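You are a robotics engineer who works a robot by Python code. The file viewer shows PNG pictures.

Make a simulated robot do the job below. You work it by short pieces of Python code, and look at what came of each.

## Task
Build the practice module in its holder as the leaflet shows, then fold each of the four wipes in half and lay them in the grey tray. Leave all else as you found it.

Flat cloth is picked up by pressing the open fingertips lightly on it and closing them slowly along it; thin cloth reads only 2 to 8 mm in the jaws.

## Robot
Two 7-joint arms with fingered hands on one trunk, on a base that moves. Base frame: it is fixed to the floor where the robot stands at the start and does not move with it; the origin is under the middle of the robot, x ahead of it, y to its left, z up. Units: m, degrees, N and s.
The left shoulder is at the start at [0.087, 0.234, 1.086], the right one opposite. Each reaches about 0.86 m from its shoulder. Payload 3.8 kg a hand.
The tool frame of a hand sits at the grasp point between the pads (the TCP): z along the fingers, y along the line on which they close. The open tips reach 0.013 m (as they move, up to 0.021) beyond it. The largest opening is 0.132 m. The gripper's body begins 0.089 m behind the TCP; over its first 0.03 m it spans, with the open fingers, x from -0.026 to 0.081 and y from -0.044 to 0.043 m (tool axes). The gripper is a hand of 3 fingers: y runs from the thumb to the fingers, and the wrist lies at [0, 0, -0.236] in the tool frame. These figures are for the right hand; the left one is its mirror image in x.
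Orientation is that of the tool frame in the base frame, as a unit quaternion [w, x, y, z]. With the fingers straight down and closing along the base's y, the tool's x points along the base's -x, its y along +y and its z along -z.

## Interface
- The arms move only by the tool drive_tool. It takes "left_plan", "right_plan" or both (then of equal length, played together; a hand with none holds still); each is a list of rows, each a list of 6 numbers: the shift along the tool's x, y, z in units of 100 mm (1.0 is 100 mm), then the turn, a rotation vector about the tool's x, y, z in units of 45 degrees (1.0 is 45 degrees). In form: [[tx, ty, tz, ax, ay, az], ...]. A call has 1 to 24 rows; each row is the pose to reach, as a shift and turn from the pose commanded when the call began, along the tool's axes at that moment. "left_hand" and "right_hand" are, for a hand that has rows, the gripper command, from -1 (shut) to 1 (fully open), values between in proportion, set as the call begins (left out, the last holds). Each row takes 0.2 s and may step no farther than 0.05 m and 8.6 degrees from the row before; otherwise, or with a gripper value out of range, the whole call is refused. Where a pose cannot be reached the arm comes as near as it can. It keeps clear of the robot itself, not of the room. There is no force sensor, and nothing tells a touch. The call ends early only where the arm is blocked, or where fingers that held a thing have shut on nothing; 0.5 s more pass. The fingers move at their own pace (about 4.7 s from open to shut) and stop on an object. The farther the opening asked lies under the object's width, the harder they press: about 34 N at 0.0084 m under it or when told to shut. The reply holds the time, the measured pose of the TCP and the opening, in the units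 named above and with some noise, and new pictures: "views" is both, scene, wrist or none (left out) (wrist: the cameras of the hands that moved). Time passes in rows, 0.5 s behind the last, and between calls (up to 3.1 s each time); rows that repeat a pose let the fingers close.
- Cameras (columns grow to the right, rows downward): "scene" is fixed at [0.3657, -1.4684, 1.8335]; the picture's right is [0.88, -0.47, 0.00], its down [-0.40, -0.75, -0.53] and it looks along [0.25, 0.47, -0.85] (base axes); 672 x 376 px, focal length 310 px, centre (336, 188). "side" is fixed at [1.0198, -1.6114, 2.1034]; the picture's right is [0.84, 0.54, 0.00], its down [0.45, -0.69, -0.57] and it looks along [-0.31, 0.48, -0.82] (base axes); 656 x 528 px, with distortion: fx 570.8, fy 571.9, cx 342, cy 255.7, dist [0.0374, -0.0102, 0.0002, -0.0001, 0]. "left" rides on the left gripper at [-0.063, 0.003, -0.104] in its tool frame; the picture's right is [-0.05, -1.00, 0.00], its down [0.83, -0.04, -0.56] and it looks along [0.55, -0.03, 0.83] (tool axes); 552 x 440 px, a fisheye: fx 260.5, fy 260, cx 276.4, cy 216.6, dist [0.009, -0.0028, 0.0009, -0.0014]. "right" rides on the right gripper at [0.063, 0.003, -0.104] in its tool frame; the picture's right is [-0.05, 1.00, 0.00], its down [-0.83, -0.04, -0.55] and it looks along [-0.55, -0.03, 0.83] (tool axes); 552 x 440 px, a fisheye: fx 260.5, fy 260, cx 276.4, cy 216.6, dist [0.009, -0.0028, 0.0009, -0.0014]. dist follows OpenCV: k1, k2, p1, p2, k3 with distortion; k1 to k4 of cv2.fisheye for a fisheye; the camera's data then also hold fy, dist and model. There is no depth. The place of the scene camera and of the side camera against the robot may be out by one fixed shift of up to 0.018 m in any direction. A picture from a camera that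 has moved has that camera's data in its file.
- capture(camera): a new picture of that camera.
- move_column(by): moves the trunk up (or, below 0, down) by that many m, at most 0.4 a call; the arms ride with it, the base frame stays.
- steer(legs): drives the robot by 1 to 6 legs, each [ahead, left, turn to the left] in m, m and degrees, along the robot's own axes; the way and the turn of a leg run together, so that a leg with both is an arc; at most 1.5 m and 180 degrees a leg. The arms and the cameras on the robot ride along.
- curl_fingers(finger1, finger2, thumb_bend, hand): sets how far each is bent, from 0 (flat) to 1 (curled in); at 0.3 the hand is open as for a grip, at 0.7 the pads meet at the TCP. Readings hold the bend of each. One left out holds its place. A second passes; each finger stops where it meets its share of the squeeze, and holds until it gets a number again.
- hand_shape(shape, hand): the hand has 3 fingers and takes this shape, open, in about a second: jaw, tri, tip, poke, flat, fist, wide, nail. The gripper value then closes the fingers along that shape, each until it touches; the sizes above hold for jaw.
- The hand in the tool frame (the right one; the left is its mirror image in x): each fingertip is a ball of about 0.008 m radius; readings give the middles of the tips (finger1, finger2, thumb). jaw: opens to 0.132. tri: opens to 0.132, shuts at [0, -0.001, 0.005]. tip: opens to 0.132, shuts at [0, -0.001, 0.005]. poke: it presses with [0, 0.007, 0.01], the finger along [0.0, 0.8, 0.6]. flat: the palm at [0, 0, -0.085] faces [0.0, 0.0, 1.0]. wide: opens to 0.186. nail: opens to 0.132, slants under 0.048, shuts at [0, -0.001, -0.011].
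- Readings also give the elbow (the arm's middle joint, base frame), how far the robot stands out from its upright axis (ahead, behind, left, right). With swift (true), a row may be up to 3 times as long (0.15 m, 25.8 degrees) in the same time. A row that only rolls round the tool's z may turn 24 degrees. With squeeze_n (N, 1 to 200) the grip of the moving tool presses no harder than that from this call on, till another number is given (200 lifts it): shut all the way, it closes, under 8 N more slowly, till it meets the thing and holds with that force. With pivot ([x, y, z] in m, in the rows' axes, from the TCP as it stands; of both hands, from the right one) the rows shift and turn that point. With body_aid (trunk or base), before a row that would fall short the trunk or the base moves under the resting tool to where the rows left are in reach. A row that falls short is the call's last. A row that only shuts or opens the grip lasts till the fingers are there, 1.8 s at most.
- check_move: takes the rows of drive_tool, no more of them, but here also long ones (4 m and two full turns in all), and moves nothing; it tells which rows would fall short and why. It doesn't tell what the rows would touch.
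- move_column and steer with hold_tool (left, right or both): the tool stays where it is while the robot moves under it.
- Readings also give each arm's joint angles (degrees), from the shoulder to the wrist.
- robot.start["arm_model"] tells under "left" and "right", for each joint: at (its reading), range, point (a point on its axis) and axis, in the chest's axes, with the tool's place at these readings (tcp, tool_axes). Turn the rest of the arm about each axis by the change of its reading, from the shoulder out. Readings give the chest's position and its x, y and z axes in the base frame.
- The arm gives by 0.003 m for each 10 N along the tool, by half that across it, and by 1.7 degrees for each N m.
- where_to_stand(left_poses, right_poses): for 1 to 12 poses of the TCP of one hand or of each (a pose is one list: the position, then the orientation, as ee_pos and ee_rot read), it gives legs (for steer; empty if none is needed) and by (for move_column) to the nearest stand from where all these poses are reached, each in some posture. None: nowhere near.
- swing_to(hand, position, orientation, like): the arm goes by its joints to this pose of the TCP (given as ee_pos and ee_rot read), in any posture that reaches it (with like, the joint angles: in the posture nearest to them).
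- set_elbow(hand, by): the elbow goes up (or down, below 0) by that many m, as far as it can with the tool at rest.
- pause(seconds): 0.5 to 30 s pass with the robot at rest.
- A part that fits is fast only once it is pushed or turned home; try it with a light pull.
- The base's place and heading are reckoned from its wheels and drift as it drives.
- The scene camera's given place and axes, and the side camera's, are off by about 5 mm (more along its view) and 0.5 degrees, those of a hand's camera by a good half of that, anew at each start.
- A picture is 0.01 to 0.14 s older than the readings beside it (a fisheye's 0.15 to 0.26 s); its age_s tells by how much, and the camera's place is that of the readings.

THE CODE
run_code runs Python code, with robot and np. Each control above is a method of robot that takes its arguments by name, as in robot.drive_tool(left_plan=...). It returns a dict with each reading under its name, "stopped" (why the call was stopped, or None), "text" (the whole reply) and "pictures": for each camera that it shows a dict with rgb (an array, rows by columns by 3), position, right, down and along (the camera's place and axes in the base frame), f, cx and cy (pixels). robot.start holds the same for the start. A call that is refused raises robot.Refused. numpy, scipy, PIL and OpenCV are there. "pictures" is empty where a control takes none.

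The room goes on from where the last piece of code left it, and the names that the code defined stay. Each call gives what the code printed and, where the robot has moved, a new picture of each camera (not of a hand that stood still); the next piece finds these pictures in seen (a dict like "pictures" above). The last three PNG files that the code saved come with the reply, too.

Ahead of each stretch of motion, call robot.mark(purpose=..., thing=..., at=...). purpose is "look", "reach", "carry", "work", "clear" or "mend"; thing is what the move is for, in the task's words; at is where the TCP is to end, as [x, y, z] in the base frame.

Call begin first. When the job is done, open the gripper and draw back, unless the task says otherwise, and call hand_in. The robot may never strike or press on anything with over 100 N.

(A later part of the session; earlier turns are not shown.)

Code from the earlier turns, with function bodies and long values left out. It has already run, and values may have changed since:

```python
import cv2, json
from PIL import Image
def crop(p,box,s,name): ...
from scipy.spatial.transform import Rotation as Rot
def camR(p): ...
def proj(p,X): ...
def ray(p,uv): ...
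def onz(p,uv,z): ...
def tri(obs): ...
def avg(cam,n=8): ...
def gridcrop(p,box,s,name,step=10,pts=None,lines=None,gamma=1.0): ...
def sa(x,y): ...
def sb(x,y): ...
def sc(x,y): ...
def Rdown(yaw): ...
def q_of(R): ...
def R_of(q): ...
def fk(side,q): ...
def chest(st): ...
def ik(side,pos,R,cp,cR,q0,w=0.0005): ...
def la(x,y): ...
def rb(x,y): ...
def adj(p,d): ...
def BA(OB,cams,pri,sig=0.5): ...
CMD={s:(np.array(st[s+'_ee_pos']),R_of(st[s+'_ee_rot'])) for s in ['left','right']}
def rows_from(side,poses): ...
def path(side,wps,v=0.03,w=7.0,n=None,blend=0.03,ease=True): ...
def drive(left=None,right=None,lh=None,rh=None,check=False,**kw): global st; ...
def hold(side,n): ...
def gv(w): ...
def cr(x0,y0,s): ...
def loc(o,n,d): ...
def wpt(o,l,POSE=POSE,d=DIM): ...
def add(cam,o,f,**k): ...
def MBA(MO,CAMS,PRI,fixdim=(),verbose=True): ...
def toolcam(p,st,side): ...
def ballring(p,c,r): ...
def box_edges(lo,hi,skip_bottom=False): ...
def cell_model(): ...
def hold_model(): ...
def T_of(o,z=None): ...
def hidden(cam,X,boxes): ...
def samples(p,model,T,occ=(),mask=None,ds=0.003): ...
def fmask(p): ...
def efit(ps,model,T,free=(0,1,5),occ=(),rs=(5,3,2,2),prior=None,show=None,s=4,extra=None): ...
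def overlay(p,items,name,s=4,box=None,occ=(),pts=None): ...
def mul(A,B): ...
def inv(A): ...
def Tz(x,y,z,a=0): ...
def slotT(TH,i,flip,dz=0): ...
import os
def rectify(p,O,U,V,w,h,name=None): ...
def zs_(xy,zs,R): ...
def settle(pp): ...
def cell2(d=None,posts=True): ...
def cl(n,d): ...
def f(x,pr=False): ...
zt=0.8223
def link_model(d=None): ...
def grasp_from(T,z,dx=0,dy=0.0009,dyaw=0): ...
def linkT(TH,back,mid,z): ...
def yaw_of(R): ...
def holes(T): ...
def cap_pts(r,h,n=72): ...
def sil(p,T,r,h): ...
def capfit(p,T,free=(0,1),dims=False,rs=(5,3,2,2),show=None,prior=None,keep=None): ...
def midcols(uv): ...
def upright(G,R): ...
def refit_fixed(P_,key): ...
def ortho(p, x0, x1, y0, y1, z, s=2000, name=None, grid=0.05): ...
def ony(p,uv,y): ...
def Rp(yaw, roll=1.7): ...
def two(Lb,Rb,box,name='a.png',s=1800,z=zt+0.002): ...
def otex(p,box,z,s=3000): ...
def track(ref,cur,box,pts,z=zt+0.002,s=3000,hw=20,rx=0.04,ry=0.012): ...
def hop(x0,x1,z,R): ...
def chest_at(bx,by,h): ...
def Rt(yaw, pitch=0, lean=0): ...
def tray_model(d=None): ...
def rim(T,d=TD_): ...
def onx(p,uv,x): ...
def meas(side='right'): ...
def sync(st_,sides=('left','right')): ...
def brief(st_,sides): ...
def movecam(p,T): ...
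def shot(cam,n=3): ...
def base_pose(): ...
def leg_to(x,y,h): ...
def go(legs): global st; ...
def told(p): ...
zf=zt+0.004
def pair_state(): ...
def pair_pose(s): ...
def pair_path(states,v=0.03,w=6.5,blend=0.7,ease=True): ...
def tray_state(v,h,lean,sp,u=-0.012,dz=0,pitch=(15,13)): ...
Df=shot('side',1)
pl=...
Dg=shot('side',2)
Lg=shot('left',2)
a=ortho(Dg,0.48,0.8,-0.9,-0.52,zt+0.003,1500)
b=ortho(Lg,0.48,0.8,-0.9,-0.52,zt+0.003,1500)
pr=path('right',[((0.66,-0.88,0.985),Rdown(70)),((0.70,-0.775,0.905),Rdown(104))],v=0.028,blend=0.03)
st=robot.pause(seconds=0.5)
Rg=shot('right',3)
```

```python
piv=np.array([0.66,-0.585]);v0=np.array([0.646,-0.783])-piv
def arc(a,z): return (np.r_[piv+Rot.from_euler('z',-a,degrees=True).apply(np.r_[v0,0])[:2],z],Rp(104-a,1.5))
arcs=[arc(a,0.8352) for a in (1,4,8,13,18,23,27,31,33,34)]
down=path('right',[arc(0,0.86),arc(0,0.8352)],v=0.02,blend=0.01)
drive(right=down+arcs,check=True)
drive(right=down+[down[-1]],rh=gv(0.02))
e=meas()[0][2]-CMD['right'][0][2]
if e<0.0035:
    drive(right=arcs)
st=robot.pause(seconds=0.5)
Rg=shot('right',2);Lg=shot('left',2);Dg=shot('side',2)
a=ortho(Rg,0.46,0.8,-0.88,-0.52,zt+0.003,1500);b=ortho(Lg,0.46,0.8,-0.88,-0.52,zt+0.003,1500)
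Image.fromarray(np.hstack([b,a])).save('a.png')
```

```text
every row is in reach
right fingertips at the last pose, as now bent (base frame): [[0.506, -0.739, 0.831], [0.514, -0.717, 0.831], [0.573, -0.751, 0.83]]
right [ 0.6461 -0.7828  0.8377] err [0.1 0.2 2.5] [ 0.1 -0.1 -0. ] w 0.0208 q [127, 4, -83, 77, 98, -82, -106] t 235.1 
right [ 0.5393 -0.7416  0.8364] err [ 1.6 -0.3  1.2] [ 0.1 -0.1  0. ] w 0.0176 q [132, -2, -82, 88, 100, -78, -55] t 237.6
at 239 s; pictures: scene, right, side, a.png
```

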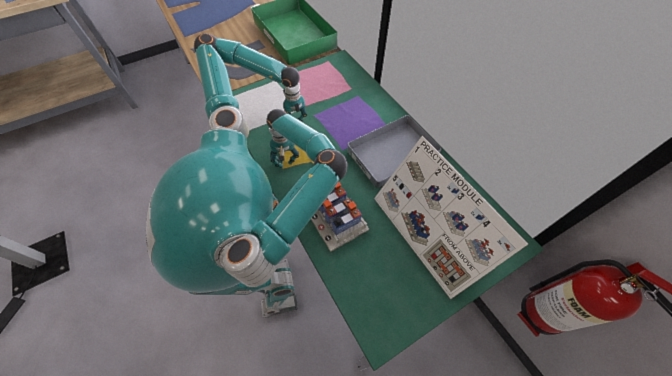

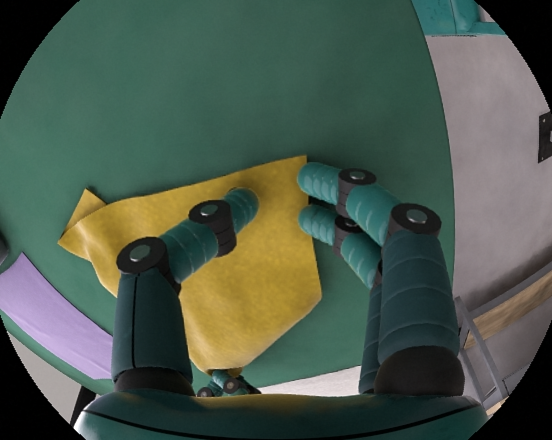

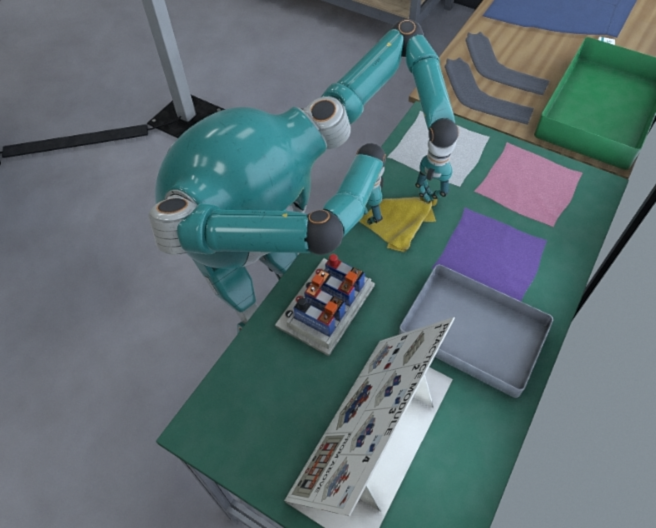

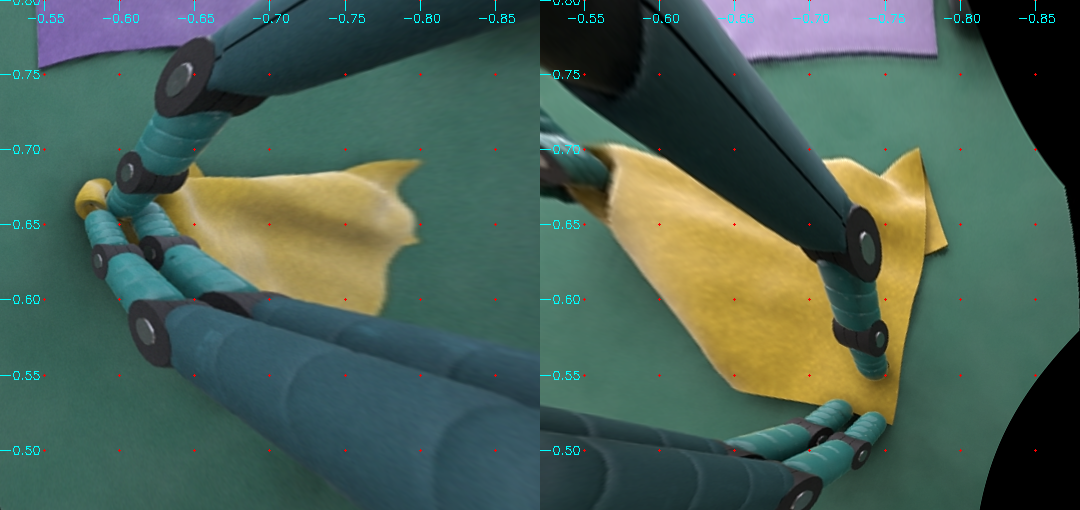

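```python
p0=CMD['right'][0].copy()
pp=path('right',[(np.array([p0[0]-0.058,p0[1]+0.012,0.8365]),Rp(72,9))],v=0.012)
r=robot.check_move(right_plan=rows_from('right',pp));print(r['text'])
if 'every row' in r['text']:
    drive(right=pp)
    st=robot.pause(seconds=0.5)
    Rg=shot('right',2);Lg=shot('left',2);Dg=shot('side',2)
    a=ortho(Rg,0.42,0.78,-0.88,-0.52,zt+0.003,1500);b=ortho(Dg,0.42,0.78,-0.88,-0.52,zt+0.003,1500)
    Image.fromarray(np.hstack([b,a])).save('a.png')
```

```text
every row is in reach
right fingertips at the last pose, as now bent (base frame): [[0.462, -0.733, 0.835], [0.469, -0.71, 0.835], [0.501, -0.733, 0.83]]
right [ 0.4789 -0.7295  0.8376] err [-0.8 -0.2  1.1] [ 0.2 -0.2  0.1] w 0.0176 q [129, -4, -80, 91, 102, -76, -52] t 244.2
at 245 s; pictures: scene, right, side, a.png
```

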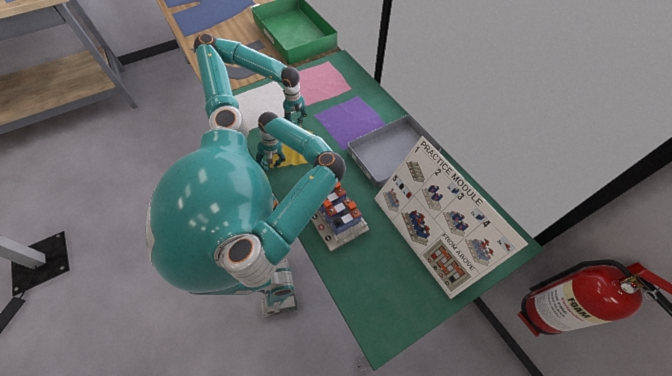

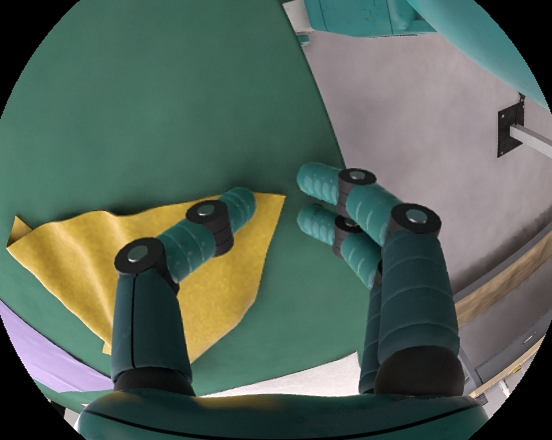

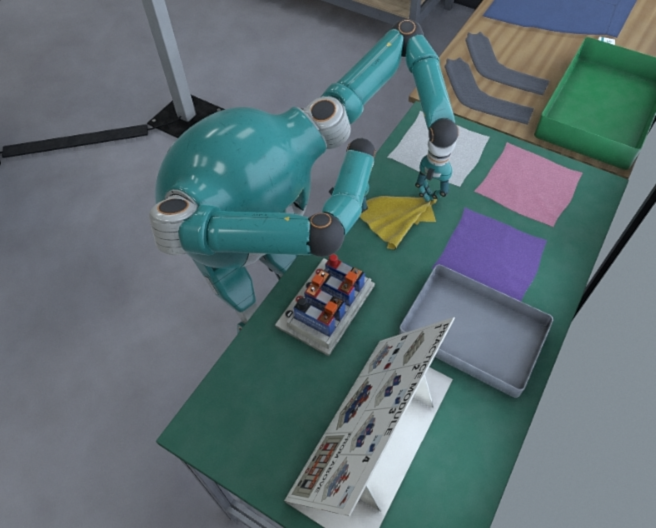

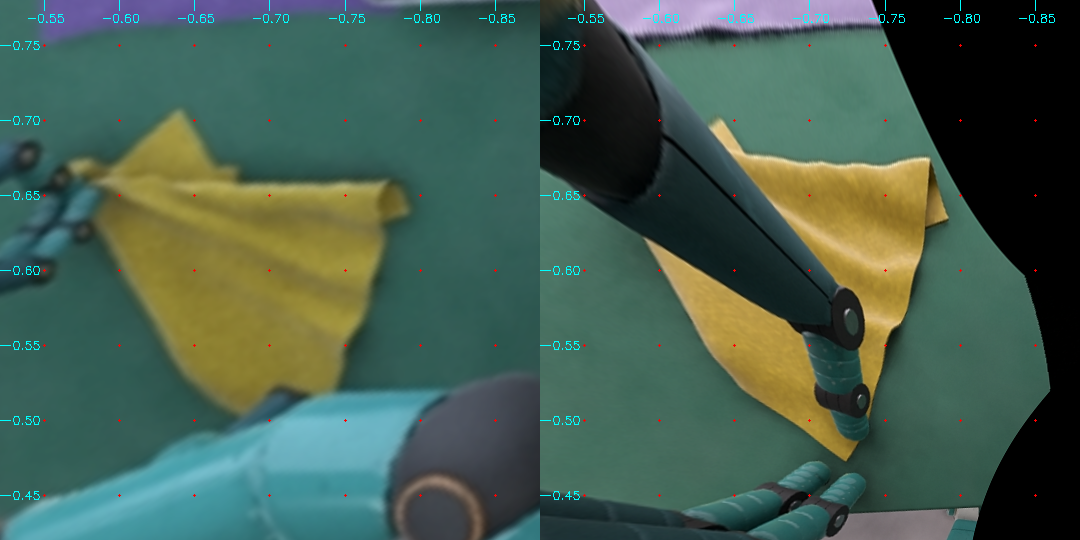

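```python
p0,R0c=CMD['right']
robot.mark(purpose='mend',thing='yellow wipe, new pinch at its middle line',at=told([0.59,-0.739,0.836]))
pp=path('right',[(p0+[0.003,0,0.03],R0c),((0.575,-0.738,0.872),Rp(67,0.8)),((0.59,-0.739,0.865),Rp(67,0.8))],v=0.022,blend=0.012)
drive(right=settle(pp),rh=gv(0.042))
st=robot.pause(seconds=0.5)
Rg=shot('right',3)
gridcrop(Rg,(110,100,480,340),3.2,'a.png',20)
ortho(Rg,0.44,0.72,-0.83,-0.6,zt+0.003,2500,'b.png',0.025);
```

```text
right [ 0.5908 -0.7393  0.8649] err [ 0.8 -0.3 -0.1] [ 0.1 -0.1  0.2] w 0.0414 q [133, -1, -80, 79, 101, -82, -62] t 247.6
at 248 s; pictures: scene, right, side, a.png, b.png
```

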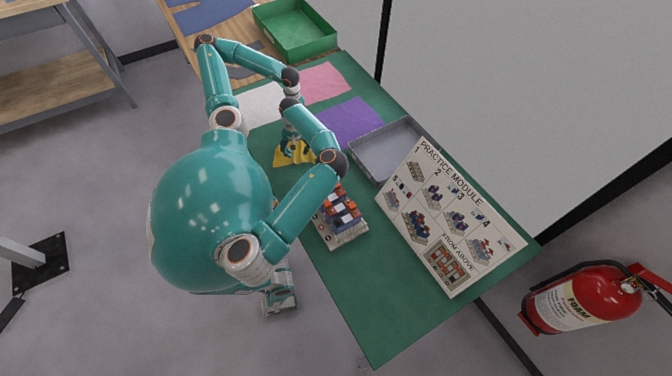

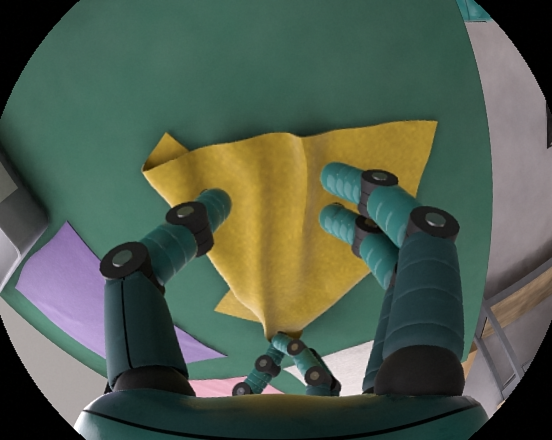

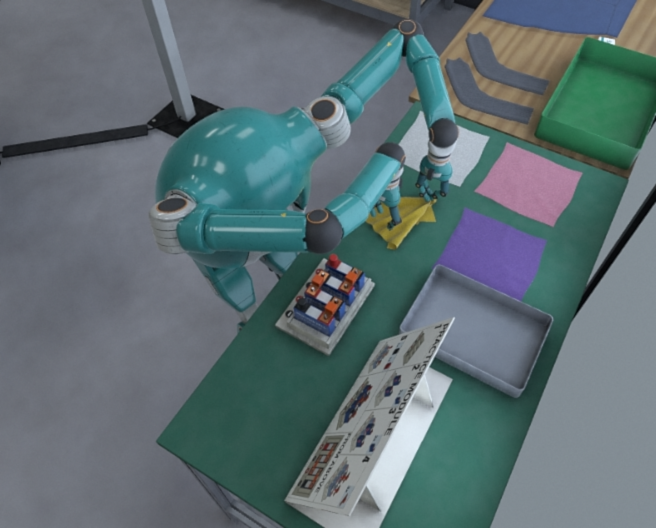

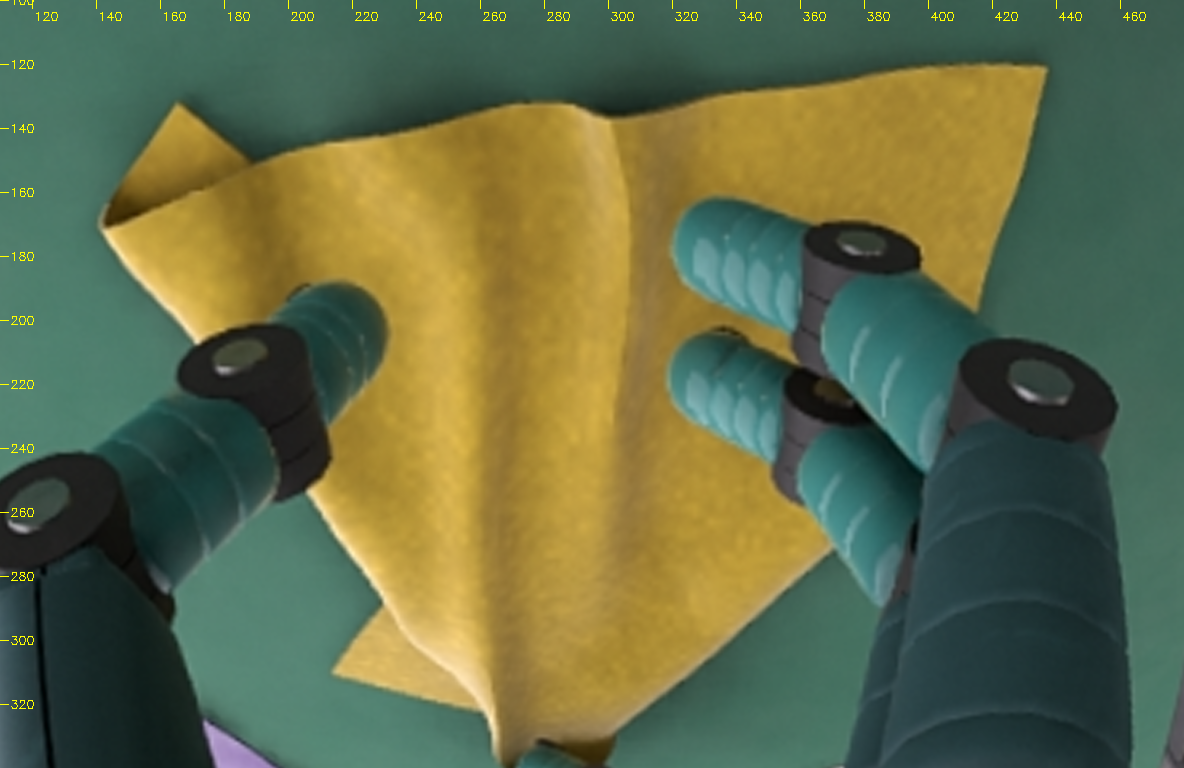

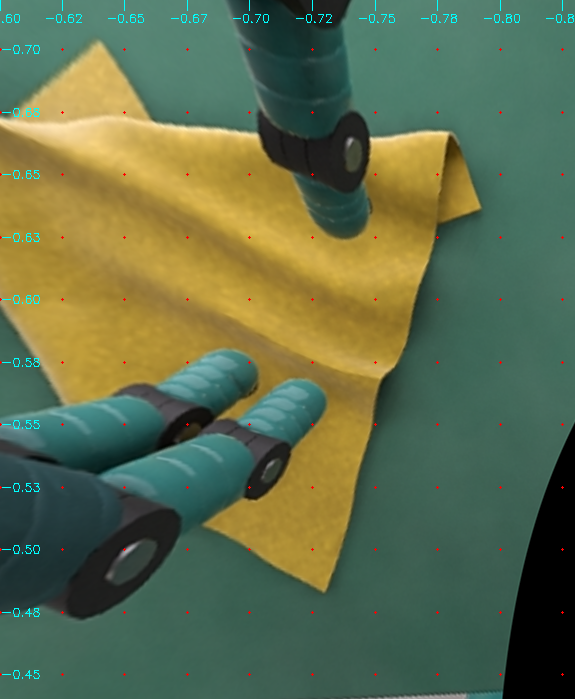

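```python
c0=np.array([0.603,-0.738]);dv=np.array([-0.93,0.37])*0.035;c1=c0+dv
pp=[(np.r_[c0,z],Rp(68,-4)) for z in (0.858,0.848,0.841,0.838)]+[(np.r_[c0+dv*u,0.8378],Rp(68-8*u,-4)) for u in (0.1,0.3,0.55,0.8,1.0)]+[(np.r_[c1,0.8365],Rp(60,-1.5)),(np.r_[c1,0.8353],Rp(60,0.8))]
drive(right=pp)
st=robot.pause(seconds=0.5)
Rg=shot('right',3)
gridcrop(Rg,(40,100,500,340),2.6,'a.png',20)
ortho(Rg,0.43,0.72,-0.83,-0.6,zt+0.003,2500,'b.png',0.025);
```

```text
right [ 0.571  -0.7255  0.837 ] err [ 0.5 -0.5  1.7] [-0.1 -0.1 -0.1] w 0.0433 q [132, -5, -82, 78, 100, -79, -51] t 254.4
at 255 s; pictures: scene, right, side, a.png, b.png
```

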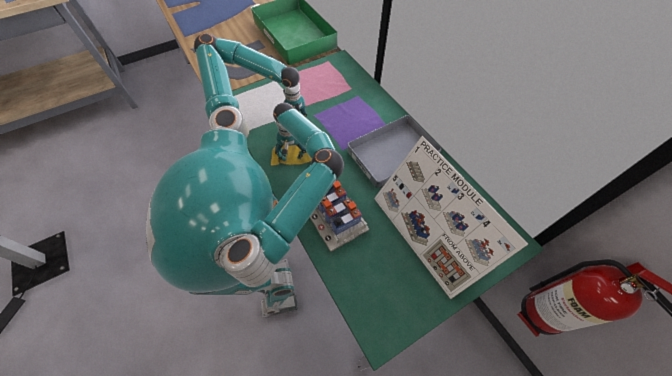

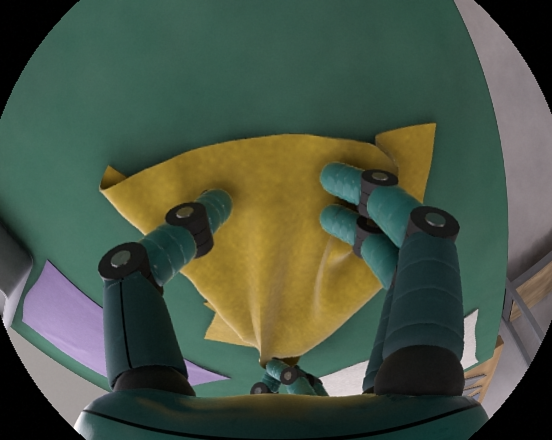

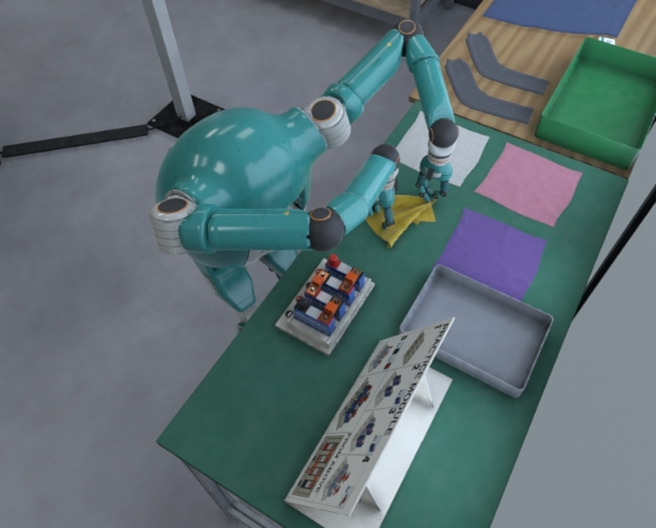

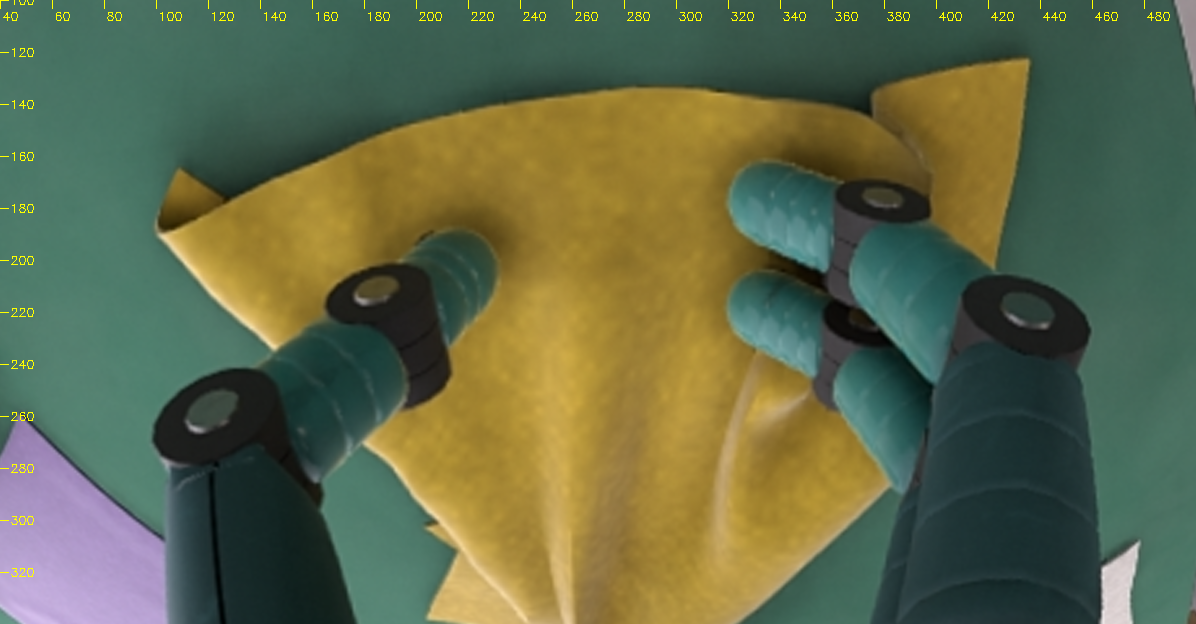

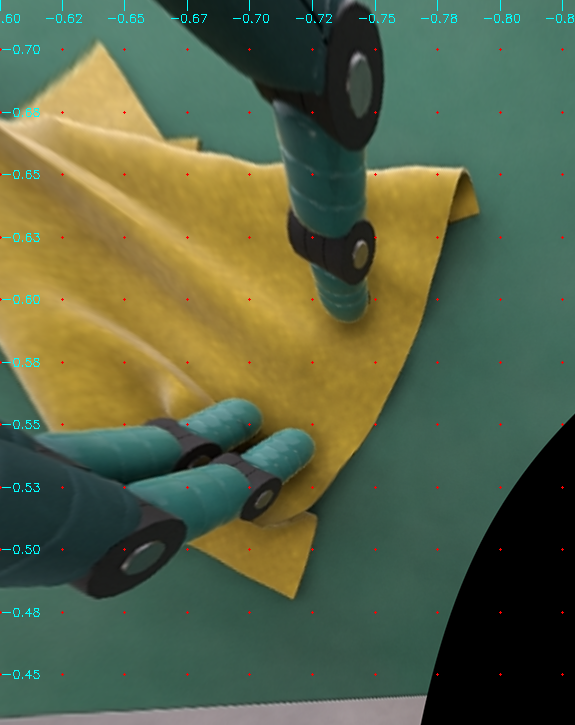

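```python
drive(right=hold('right',8),rh=-1,squeeze_n=14)
print(st['right_fingertips'],st['right_bend'])
Rg=shot('right',2)
gridcrop(Rg,(100,100,460,320),3.2,'a.png',20)
```

```text
right [ 0.57   -0.7252  0.8366] err [-0.5 -0.1  1.3] [0.1 0.  0.1] w 0.0004 q [132, -5, -82, 78, 100, -79, -52] t 262.2 
[[0.0119, 0.0116, 0.0034], [-0.0122, 0.0092, 0.0064], [0.0002, -0.0014, 0.0035]] [0.68, 0.69, 0.7]
at 262 s; pictures: scene, right, side, a.png
```

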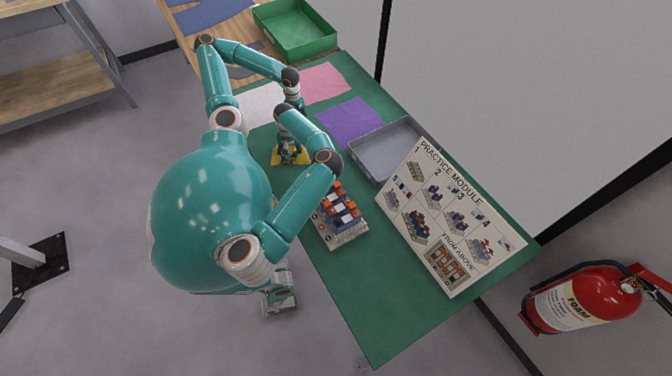

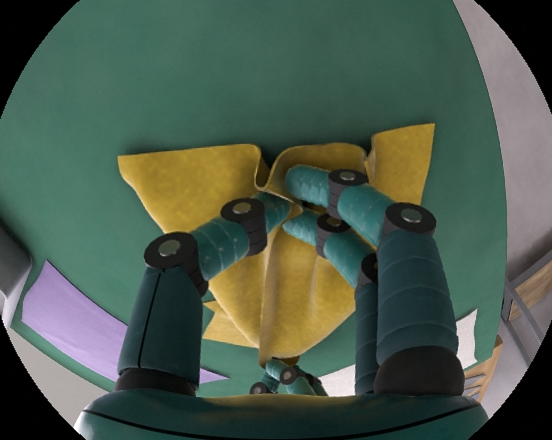

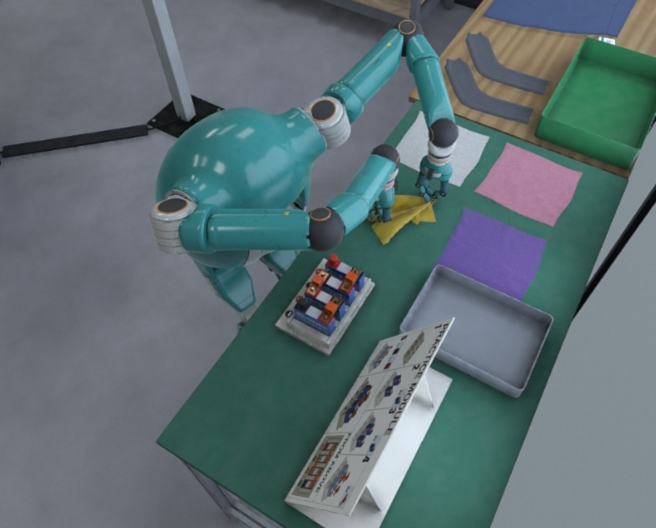

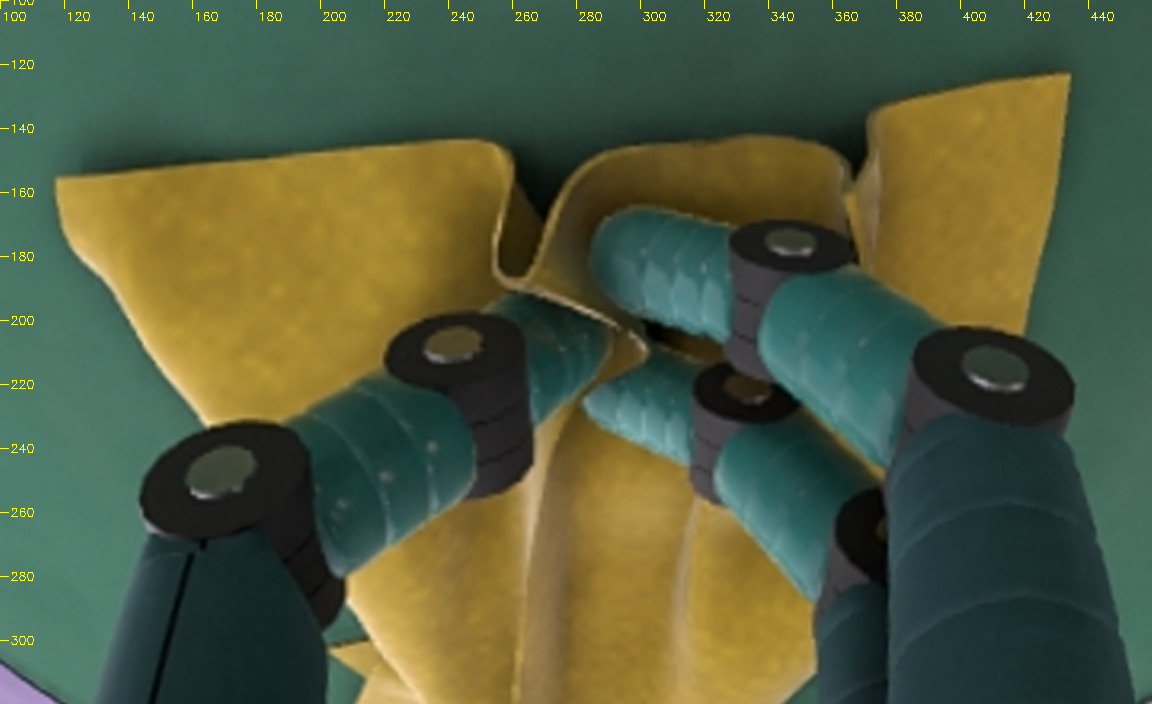

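```python
robot.mark(purpose='work',thing='yellow wipe, fold in half',at=told([0.66,-0.78,1.02]))
s0=pair_state();print(s0);sp=0.166
s1=np.r_[s0[0]+0.005,s0[1],0.90,s0[3],sp,0.004,75,0,0,58,0,0]
s2=np.r_[0.705,-0.72,1.02,45,sp,0,45,0,0,45,0,0]
PP=pair_path([s1,s2],v=0.018,w=5)
drive(**PP,check=True)
drive(**PP)
st=robot.pause(seconds=0.8);print(st['left_fingertips'],st['right_fingertips'])
Rd=shot('right',1);Ld=shot('left',1);Dd=shot('side',1);Sd=shot('scene',1)
gridcrop(Dd,(365,150,495,280),6,'a.png',20)
gridcrop(Rd,(200,70,350,220),4,'b.png',10);gridcrop(Ld,(220,50,370,200),4,'c.png',10)
def hcat(*n,out=None):
    im=[np.array(Image.open(x)) for x in n];h=max(i.shape[0] for i in im)
    for x in n: os.remove(x)
    Image.fromarray(np.hstack([np.pad(i,((0,h-i.shape[0]),(0,0),(0,0))) for i in im])).save(out or n[0])
hcat('b.png','c.png')
```

```text
[ 0.6152 -0.655   0.8437 57.4046  0.1662  0.0167 90.     -0.     -0.
 60.      0.     -0.8   ]
every row is in reach
left fingertips at the last pose, as now bent (base frame): [[0.771, -0.647, 1.014], [0.756, -0.666, 1.015], [0.771, -0.664, 1.016]]
right fingertips at the last pose, as now bent (base frame): [[0.633, -0.777, 1.017], [0.652, -0.762, 1.014], [0.651, -0.778, 1.017]]
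left [ 0.764  -0.6615  1.0203] err [ 0.3 -0.2  0.3] [ 0.  -0.1 -0.1] w 0.0 q [132, 99, -85, 109, -68, 100, 6] t 266.0 
right [ 0.6464 -0.7792  1.0197] err [ 0.1 -0.5 -0.3] [ 0.  -0.1  0. ] w 0.0002 q [143, 8, -71, 69, 111, -96, -52] t 266.0 
[[-0.013, 0.0058, 0.0057], [0.0118, 0.0034, 0.0045], [0.0001, -0.0064, 0.0043]] [[0.0119, 0.0116, 0.0034], [-0.0124, 0.0076, 0.0044], [0.0002, -0.0014, 0.0035]]
at 267 s; pictures: scene, right, left, side, a.png, b.png
```

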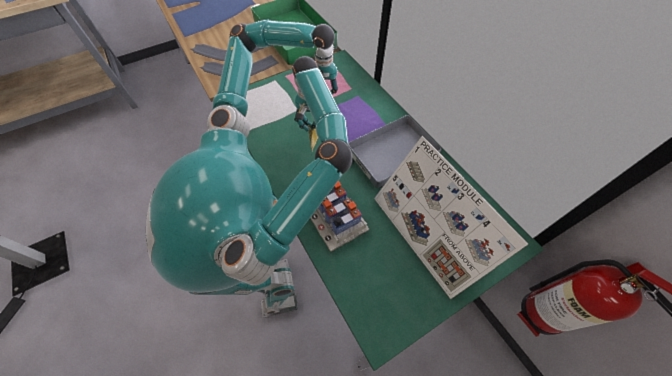

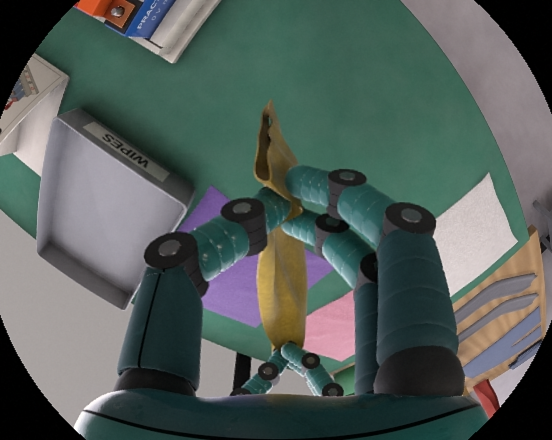

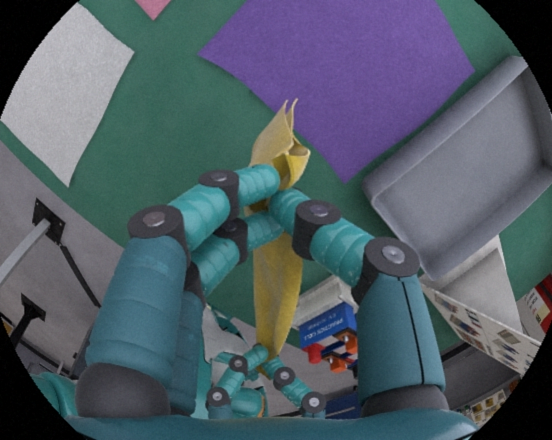

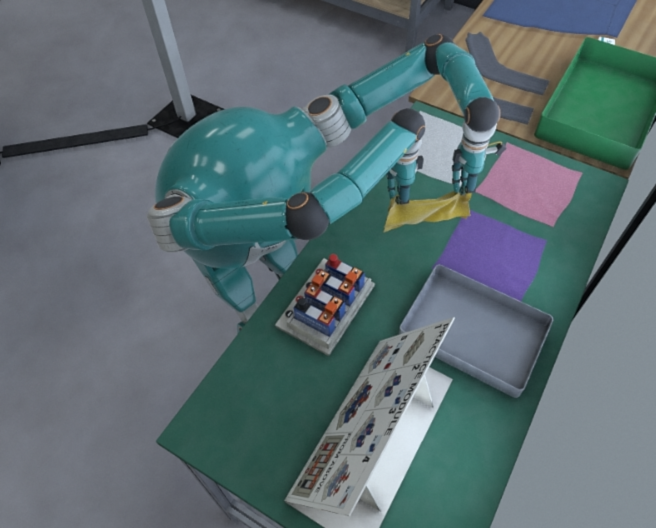

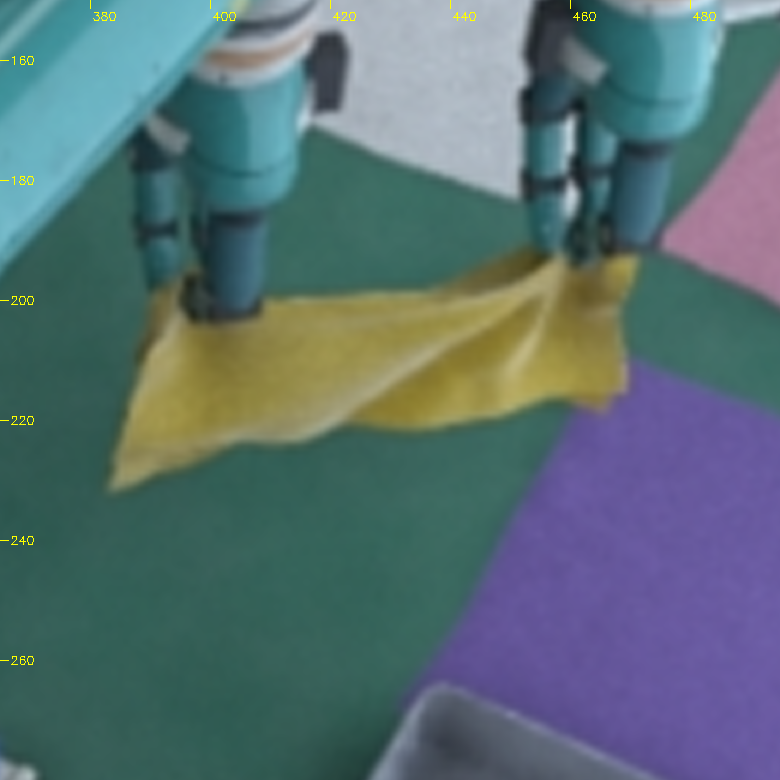

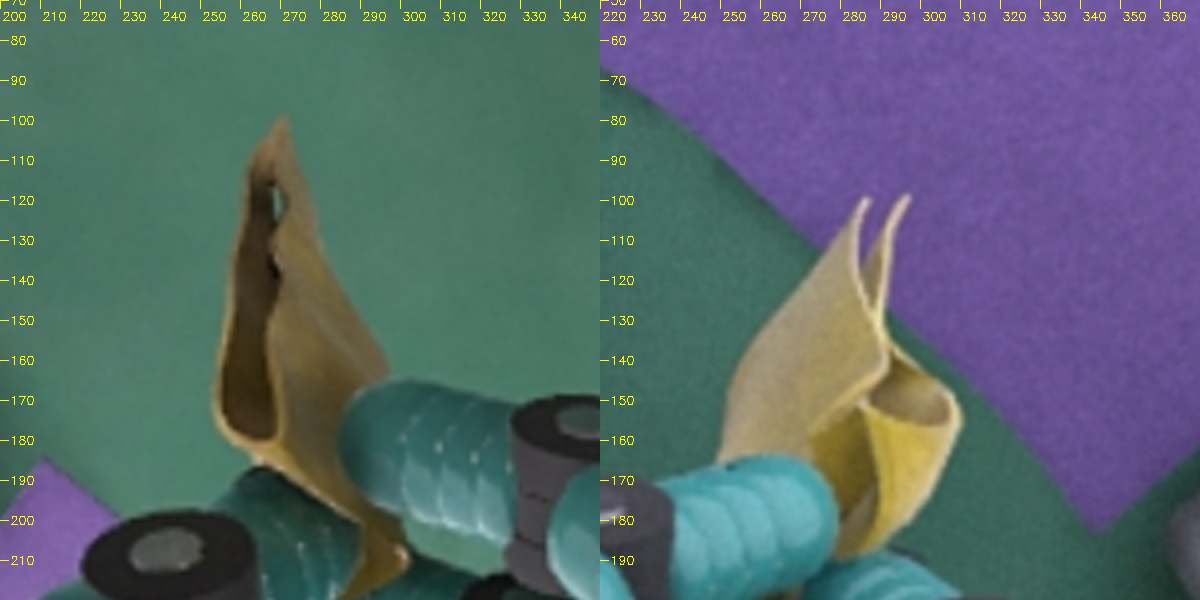

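```python
import inspect
s0=pair_state(); print(np.round(s0,4))
print(sp, zf, zt)
s1=tray_state(-0.06,0.20,18,sp); print(np.round(s1,4))
```

```text
[ 0.705 -0.72   1.02  45.     0.166  0.    45.    -0.    -0.    45.
 -0.    -0.   ]
0.166 0.8263 0.8223
[ 0.9337 -0.955   1.0263  3.      0.166   0.      3.     15.     18.
  3.     13.     18.    ]
at 267 s; pictures: none, as the robot has not moved
```

```python
s0=pair_state(); s1=tray_state(-0.06,0.20,18,sp); mid=s0+(s1-s0)*0.3; mid[2]=zf+0.21
PP=pair_path([mid,s1,tray_state(-0.065,0.165,18,sp)])
print(len(PP['left']))
drive(**PP,check=True)
D=shot('side');S=shot('scene')
Image.fromarray(cv2.resize(D['rgb'],None,fx=1.6,fy=1.6,interpolation=cv2.INTER_CUBIC)).save('a.png')
Image.fromarray(cv2.resize(S['rgb'],None,fx=1.6,fy=1.6,interpolation=cv2.INTER_CUBIC)).save('b.png')
Image.fromarray(np.hstack([shot('left')['rgb'],shot('right')['rgb']])).save('c.png')
```

```text
16
every row is in reach
left fingertips at the last pose, as now bent (base frame): [[1.033, -0.949, 0.987], [1.01, -0.953, 0.982], [1.021, -0.961, 0.989]]
right fingertips at the last pose, as now bent (base frame): [[0.844, -0.953, 0.982], [0.867, -0.956, 0.986], [0.855, -0.966, 0.989]]
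at 272 s; pictures: scene, side, a.png, b.png, c.png
```

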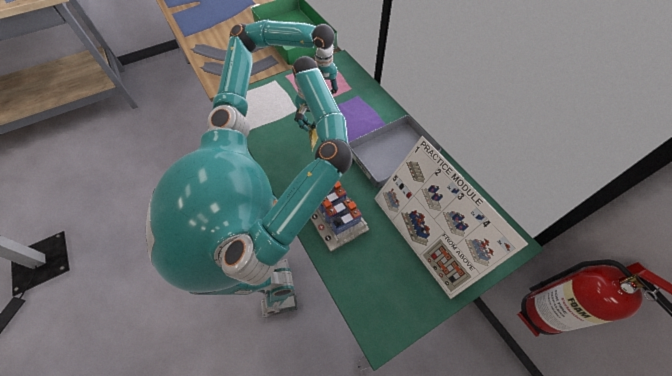

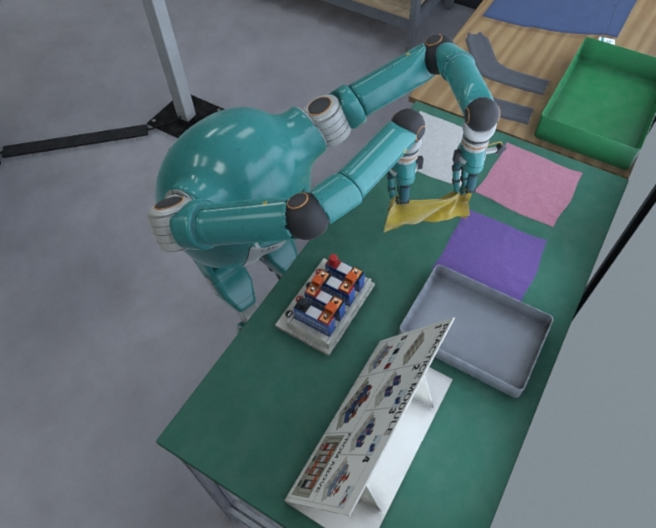

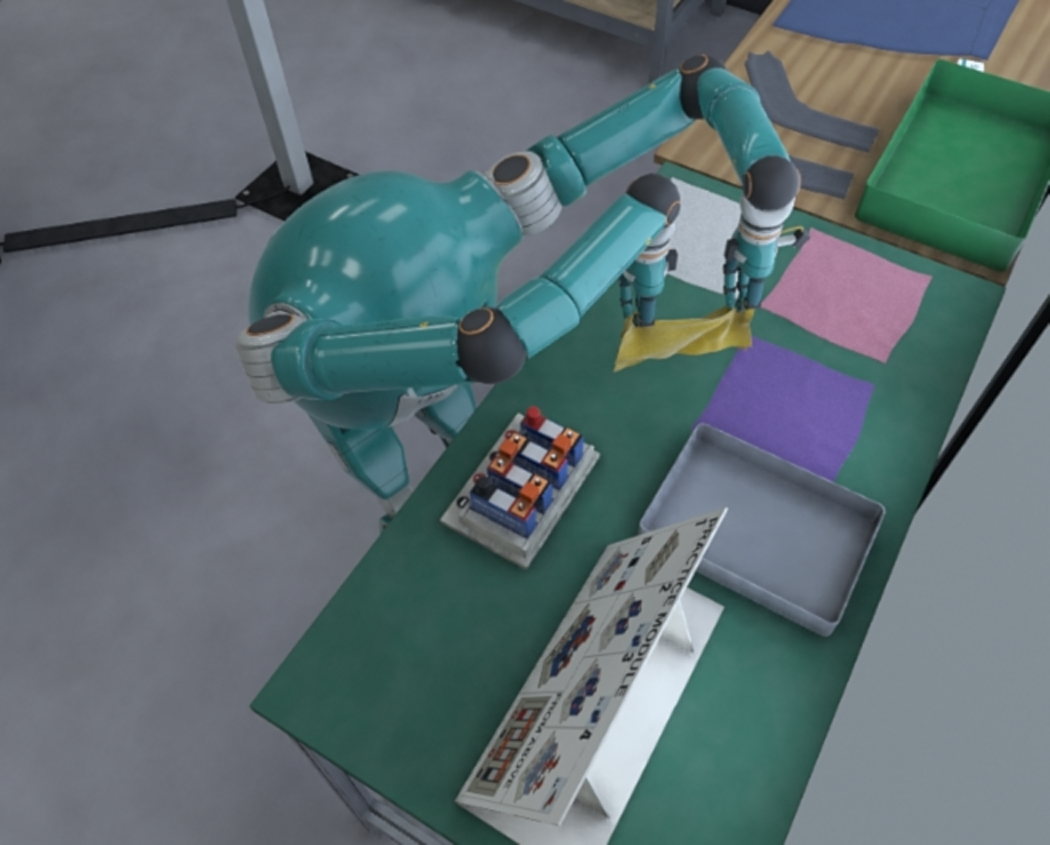

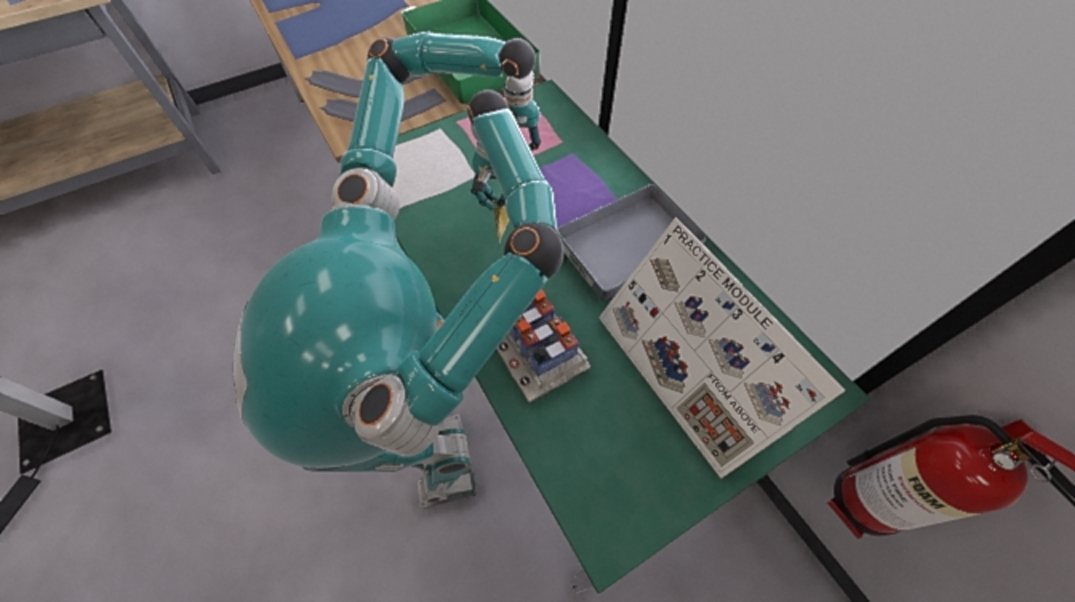

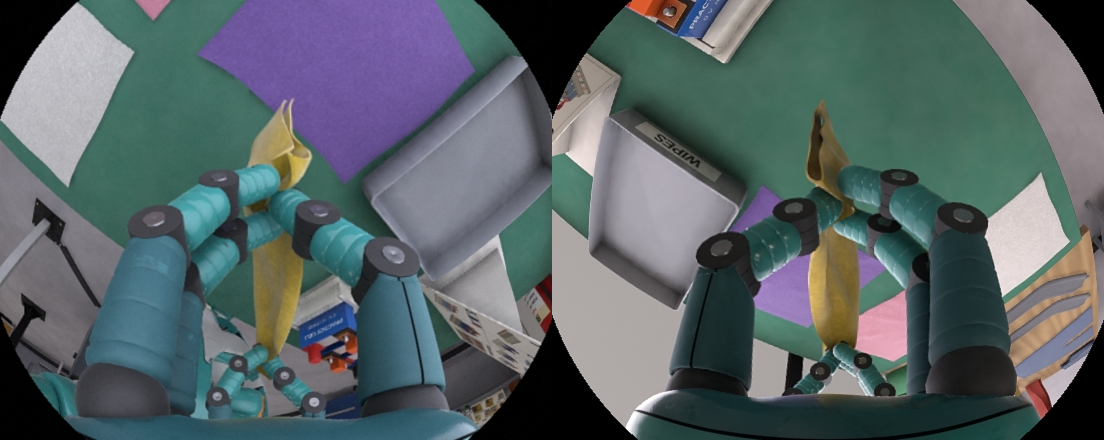

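```python
sp=0.163
s0=pair_state(); s1=tray_state(-0.06,0.20,18,sp); mid=s0+(s1-s0)*0.3; mid[2]=zf+0.21
sE=tray_state(-0.065,0.16,18,sp)
PP=pair_path([mid,s1,sE],v=0.026)
robot.mark(purpose='carry',thing='folded yellow wipe to the grey tray',at=told(PP['right'][-1][0]))
drive(**PP)
st=robot.pause(seconds=0.5)
D=shot('side',1);L=shot('left',1);Rr=shot('right',1)
gridcrop(D,(380,200,600,420),4,'a.png',20)
Image.fromarray(np.hstack([L['rgb'],Rr['rgb']])).save('c.png')
```

```text
left [ 1.0154 -0.9562  0.9852] err [ 0.1 -0.4 -1.1] [0.1 0.1 0.1] w 0.0 q [124, 42, -78, 43, -79, 76, -50] t 276.3 
right [ 0.853  -0.9643  0.9858] err [ 0.5  0.  -0.5] [ 0.  -0.2  0.3] w 0.0 q [139, 17, -90, 55, 95, -95, -37] t 276.3
at 277 s; pictures: scene, right, left, side, a.png, c.png
```

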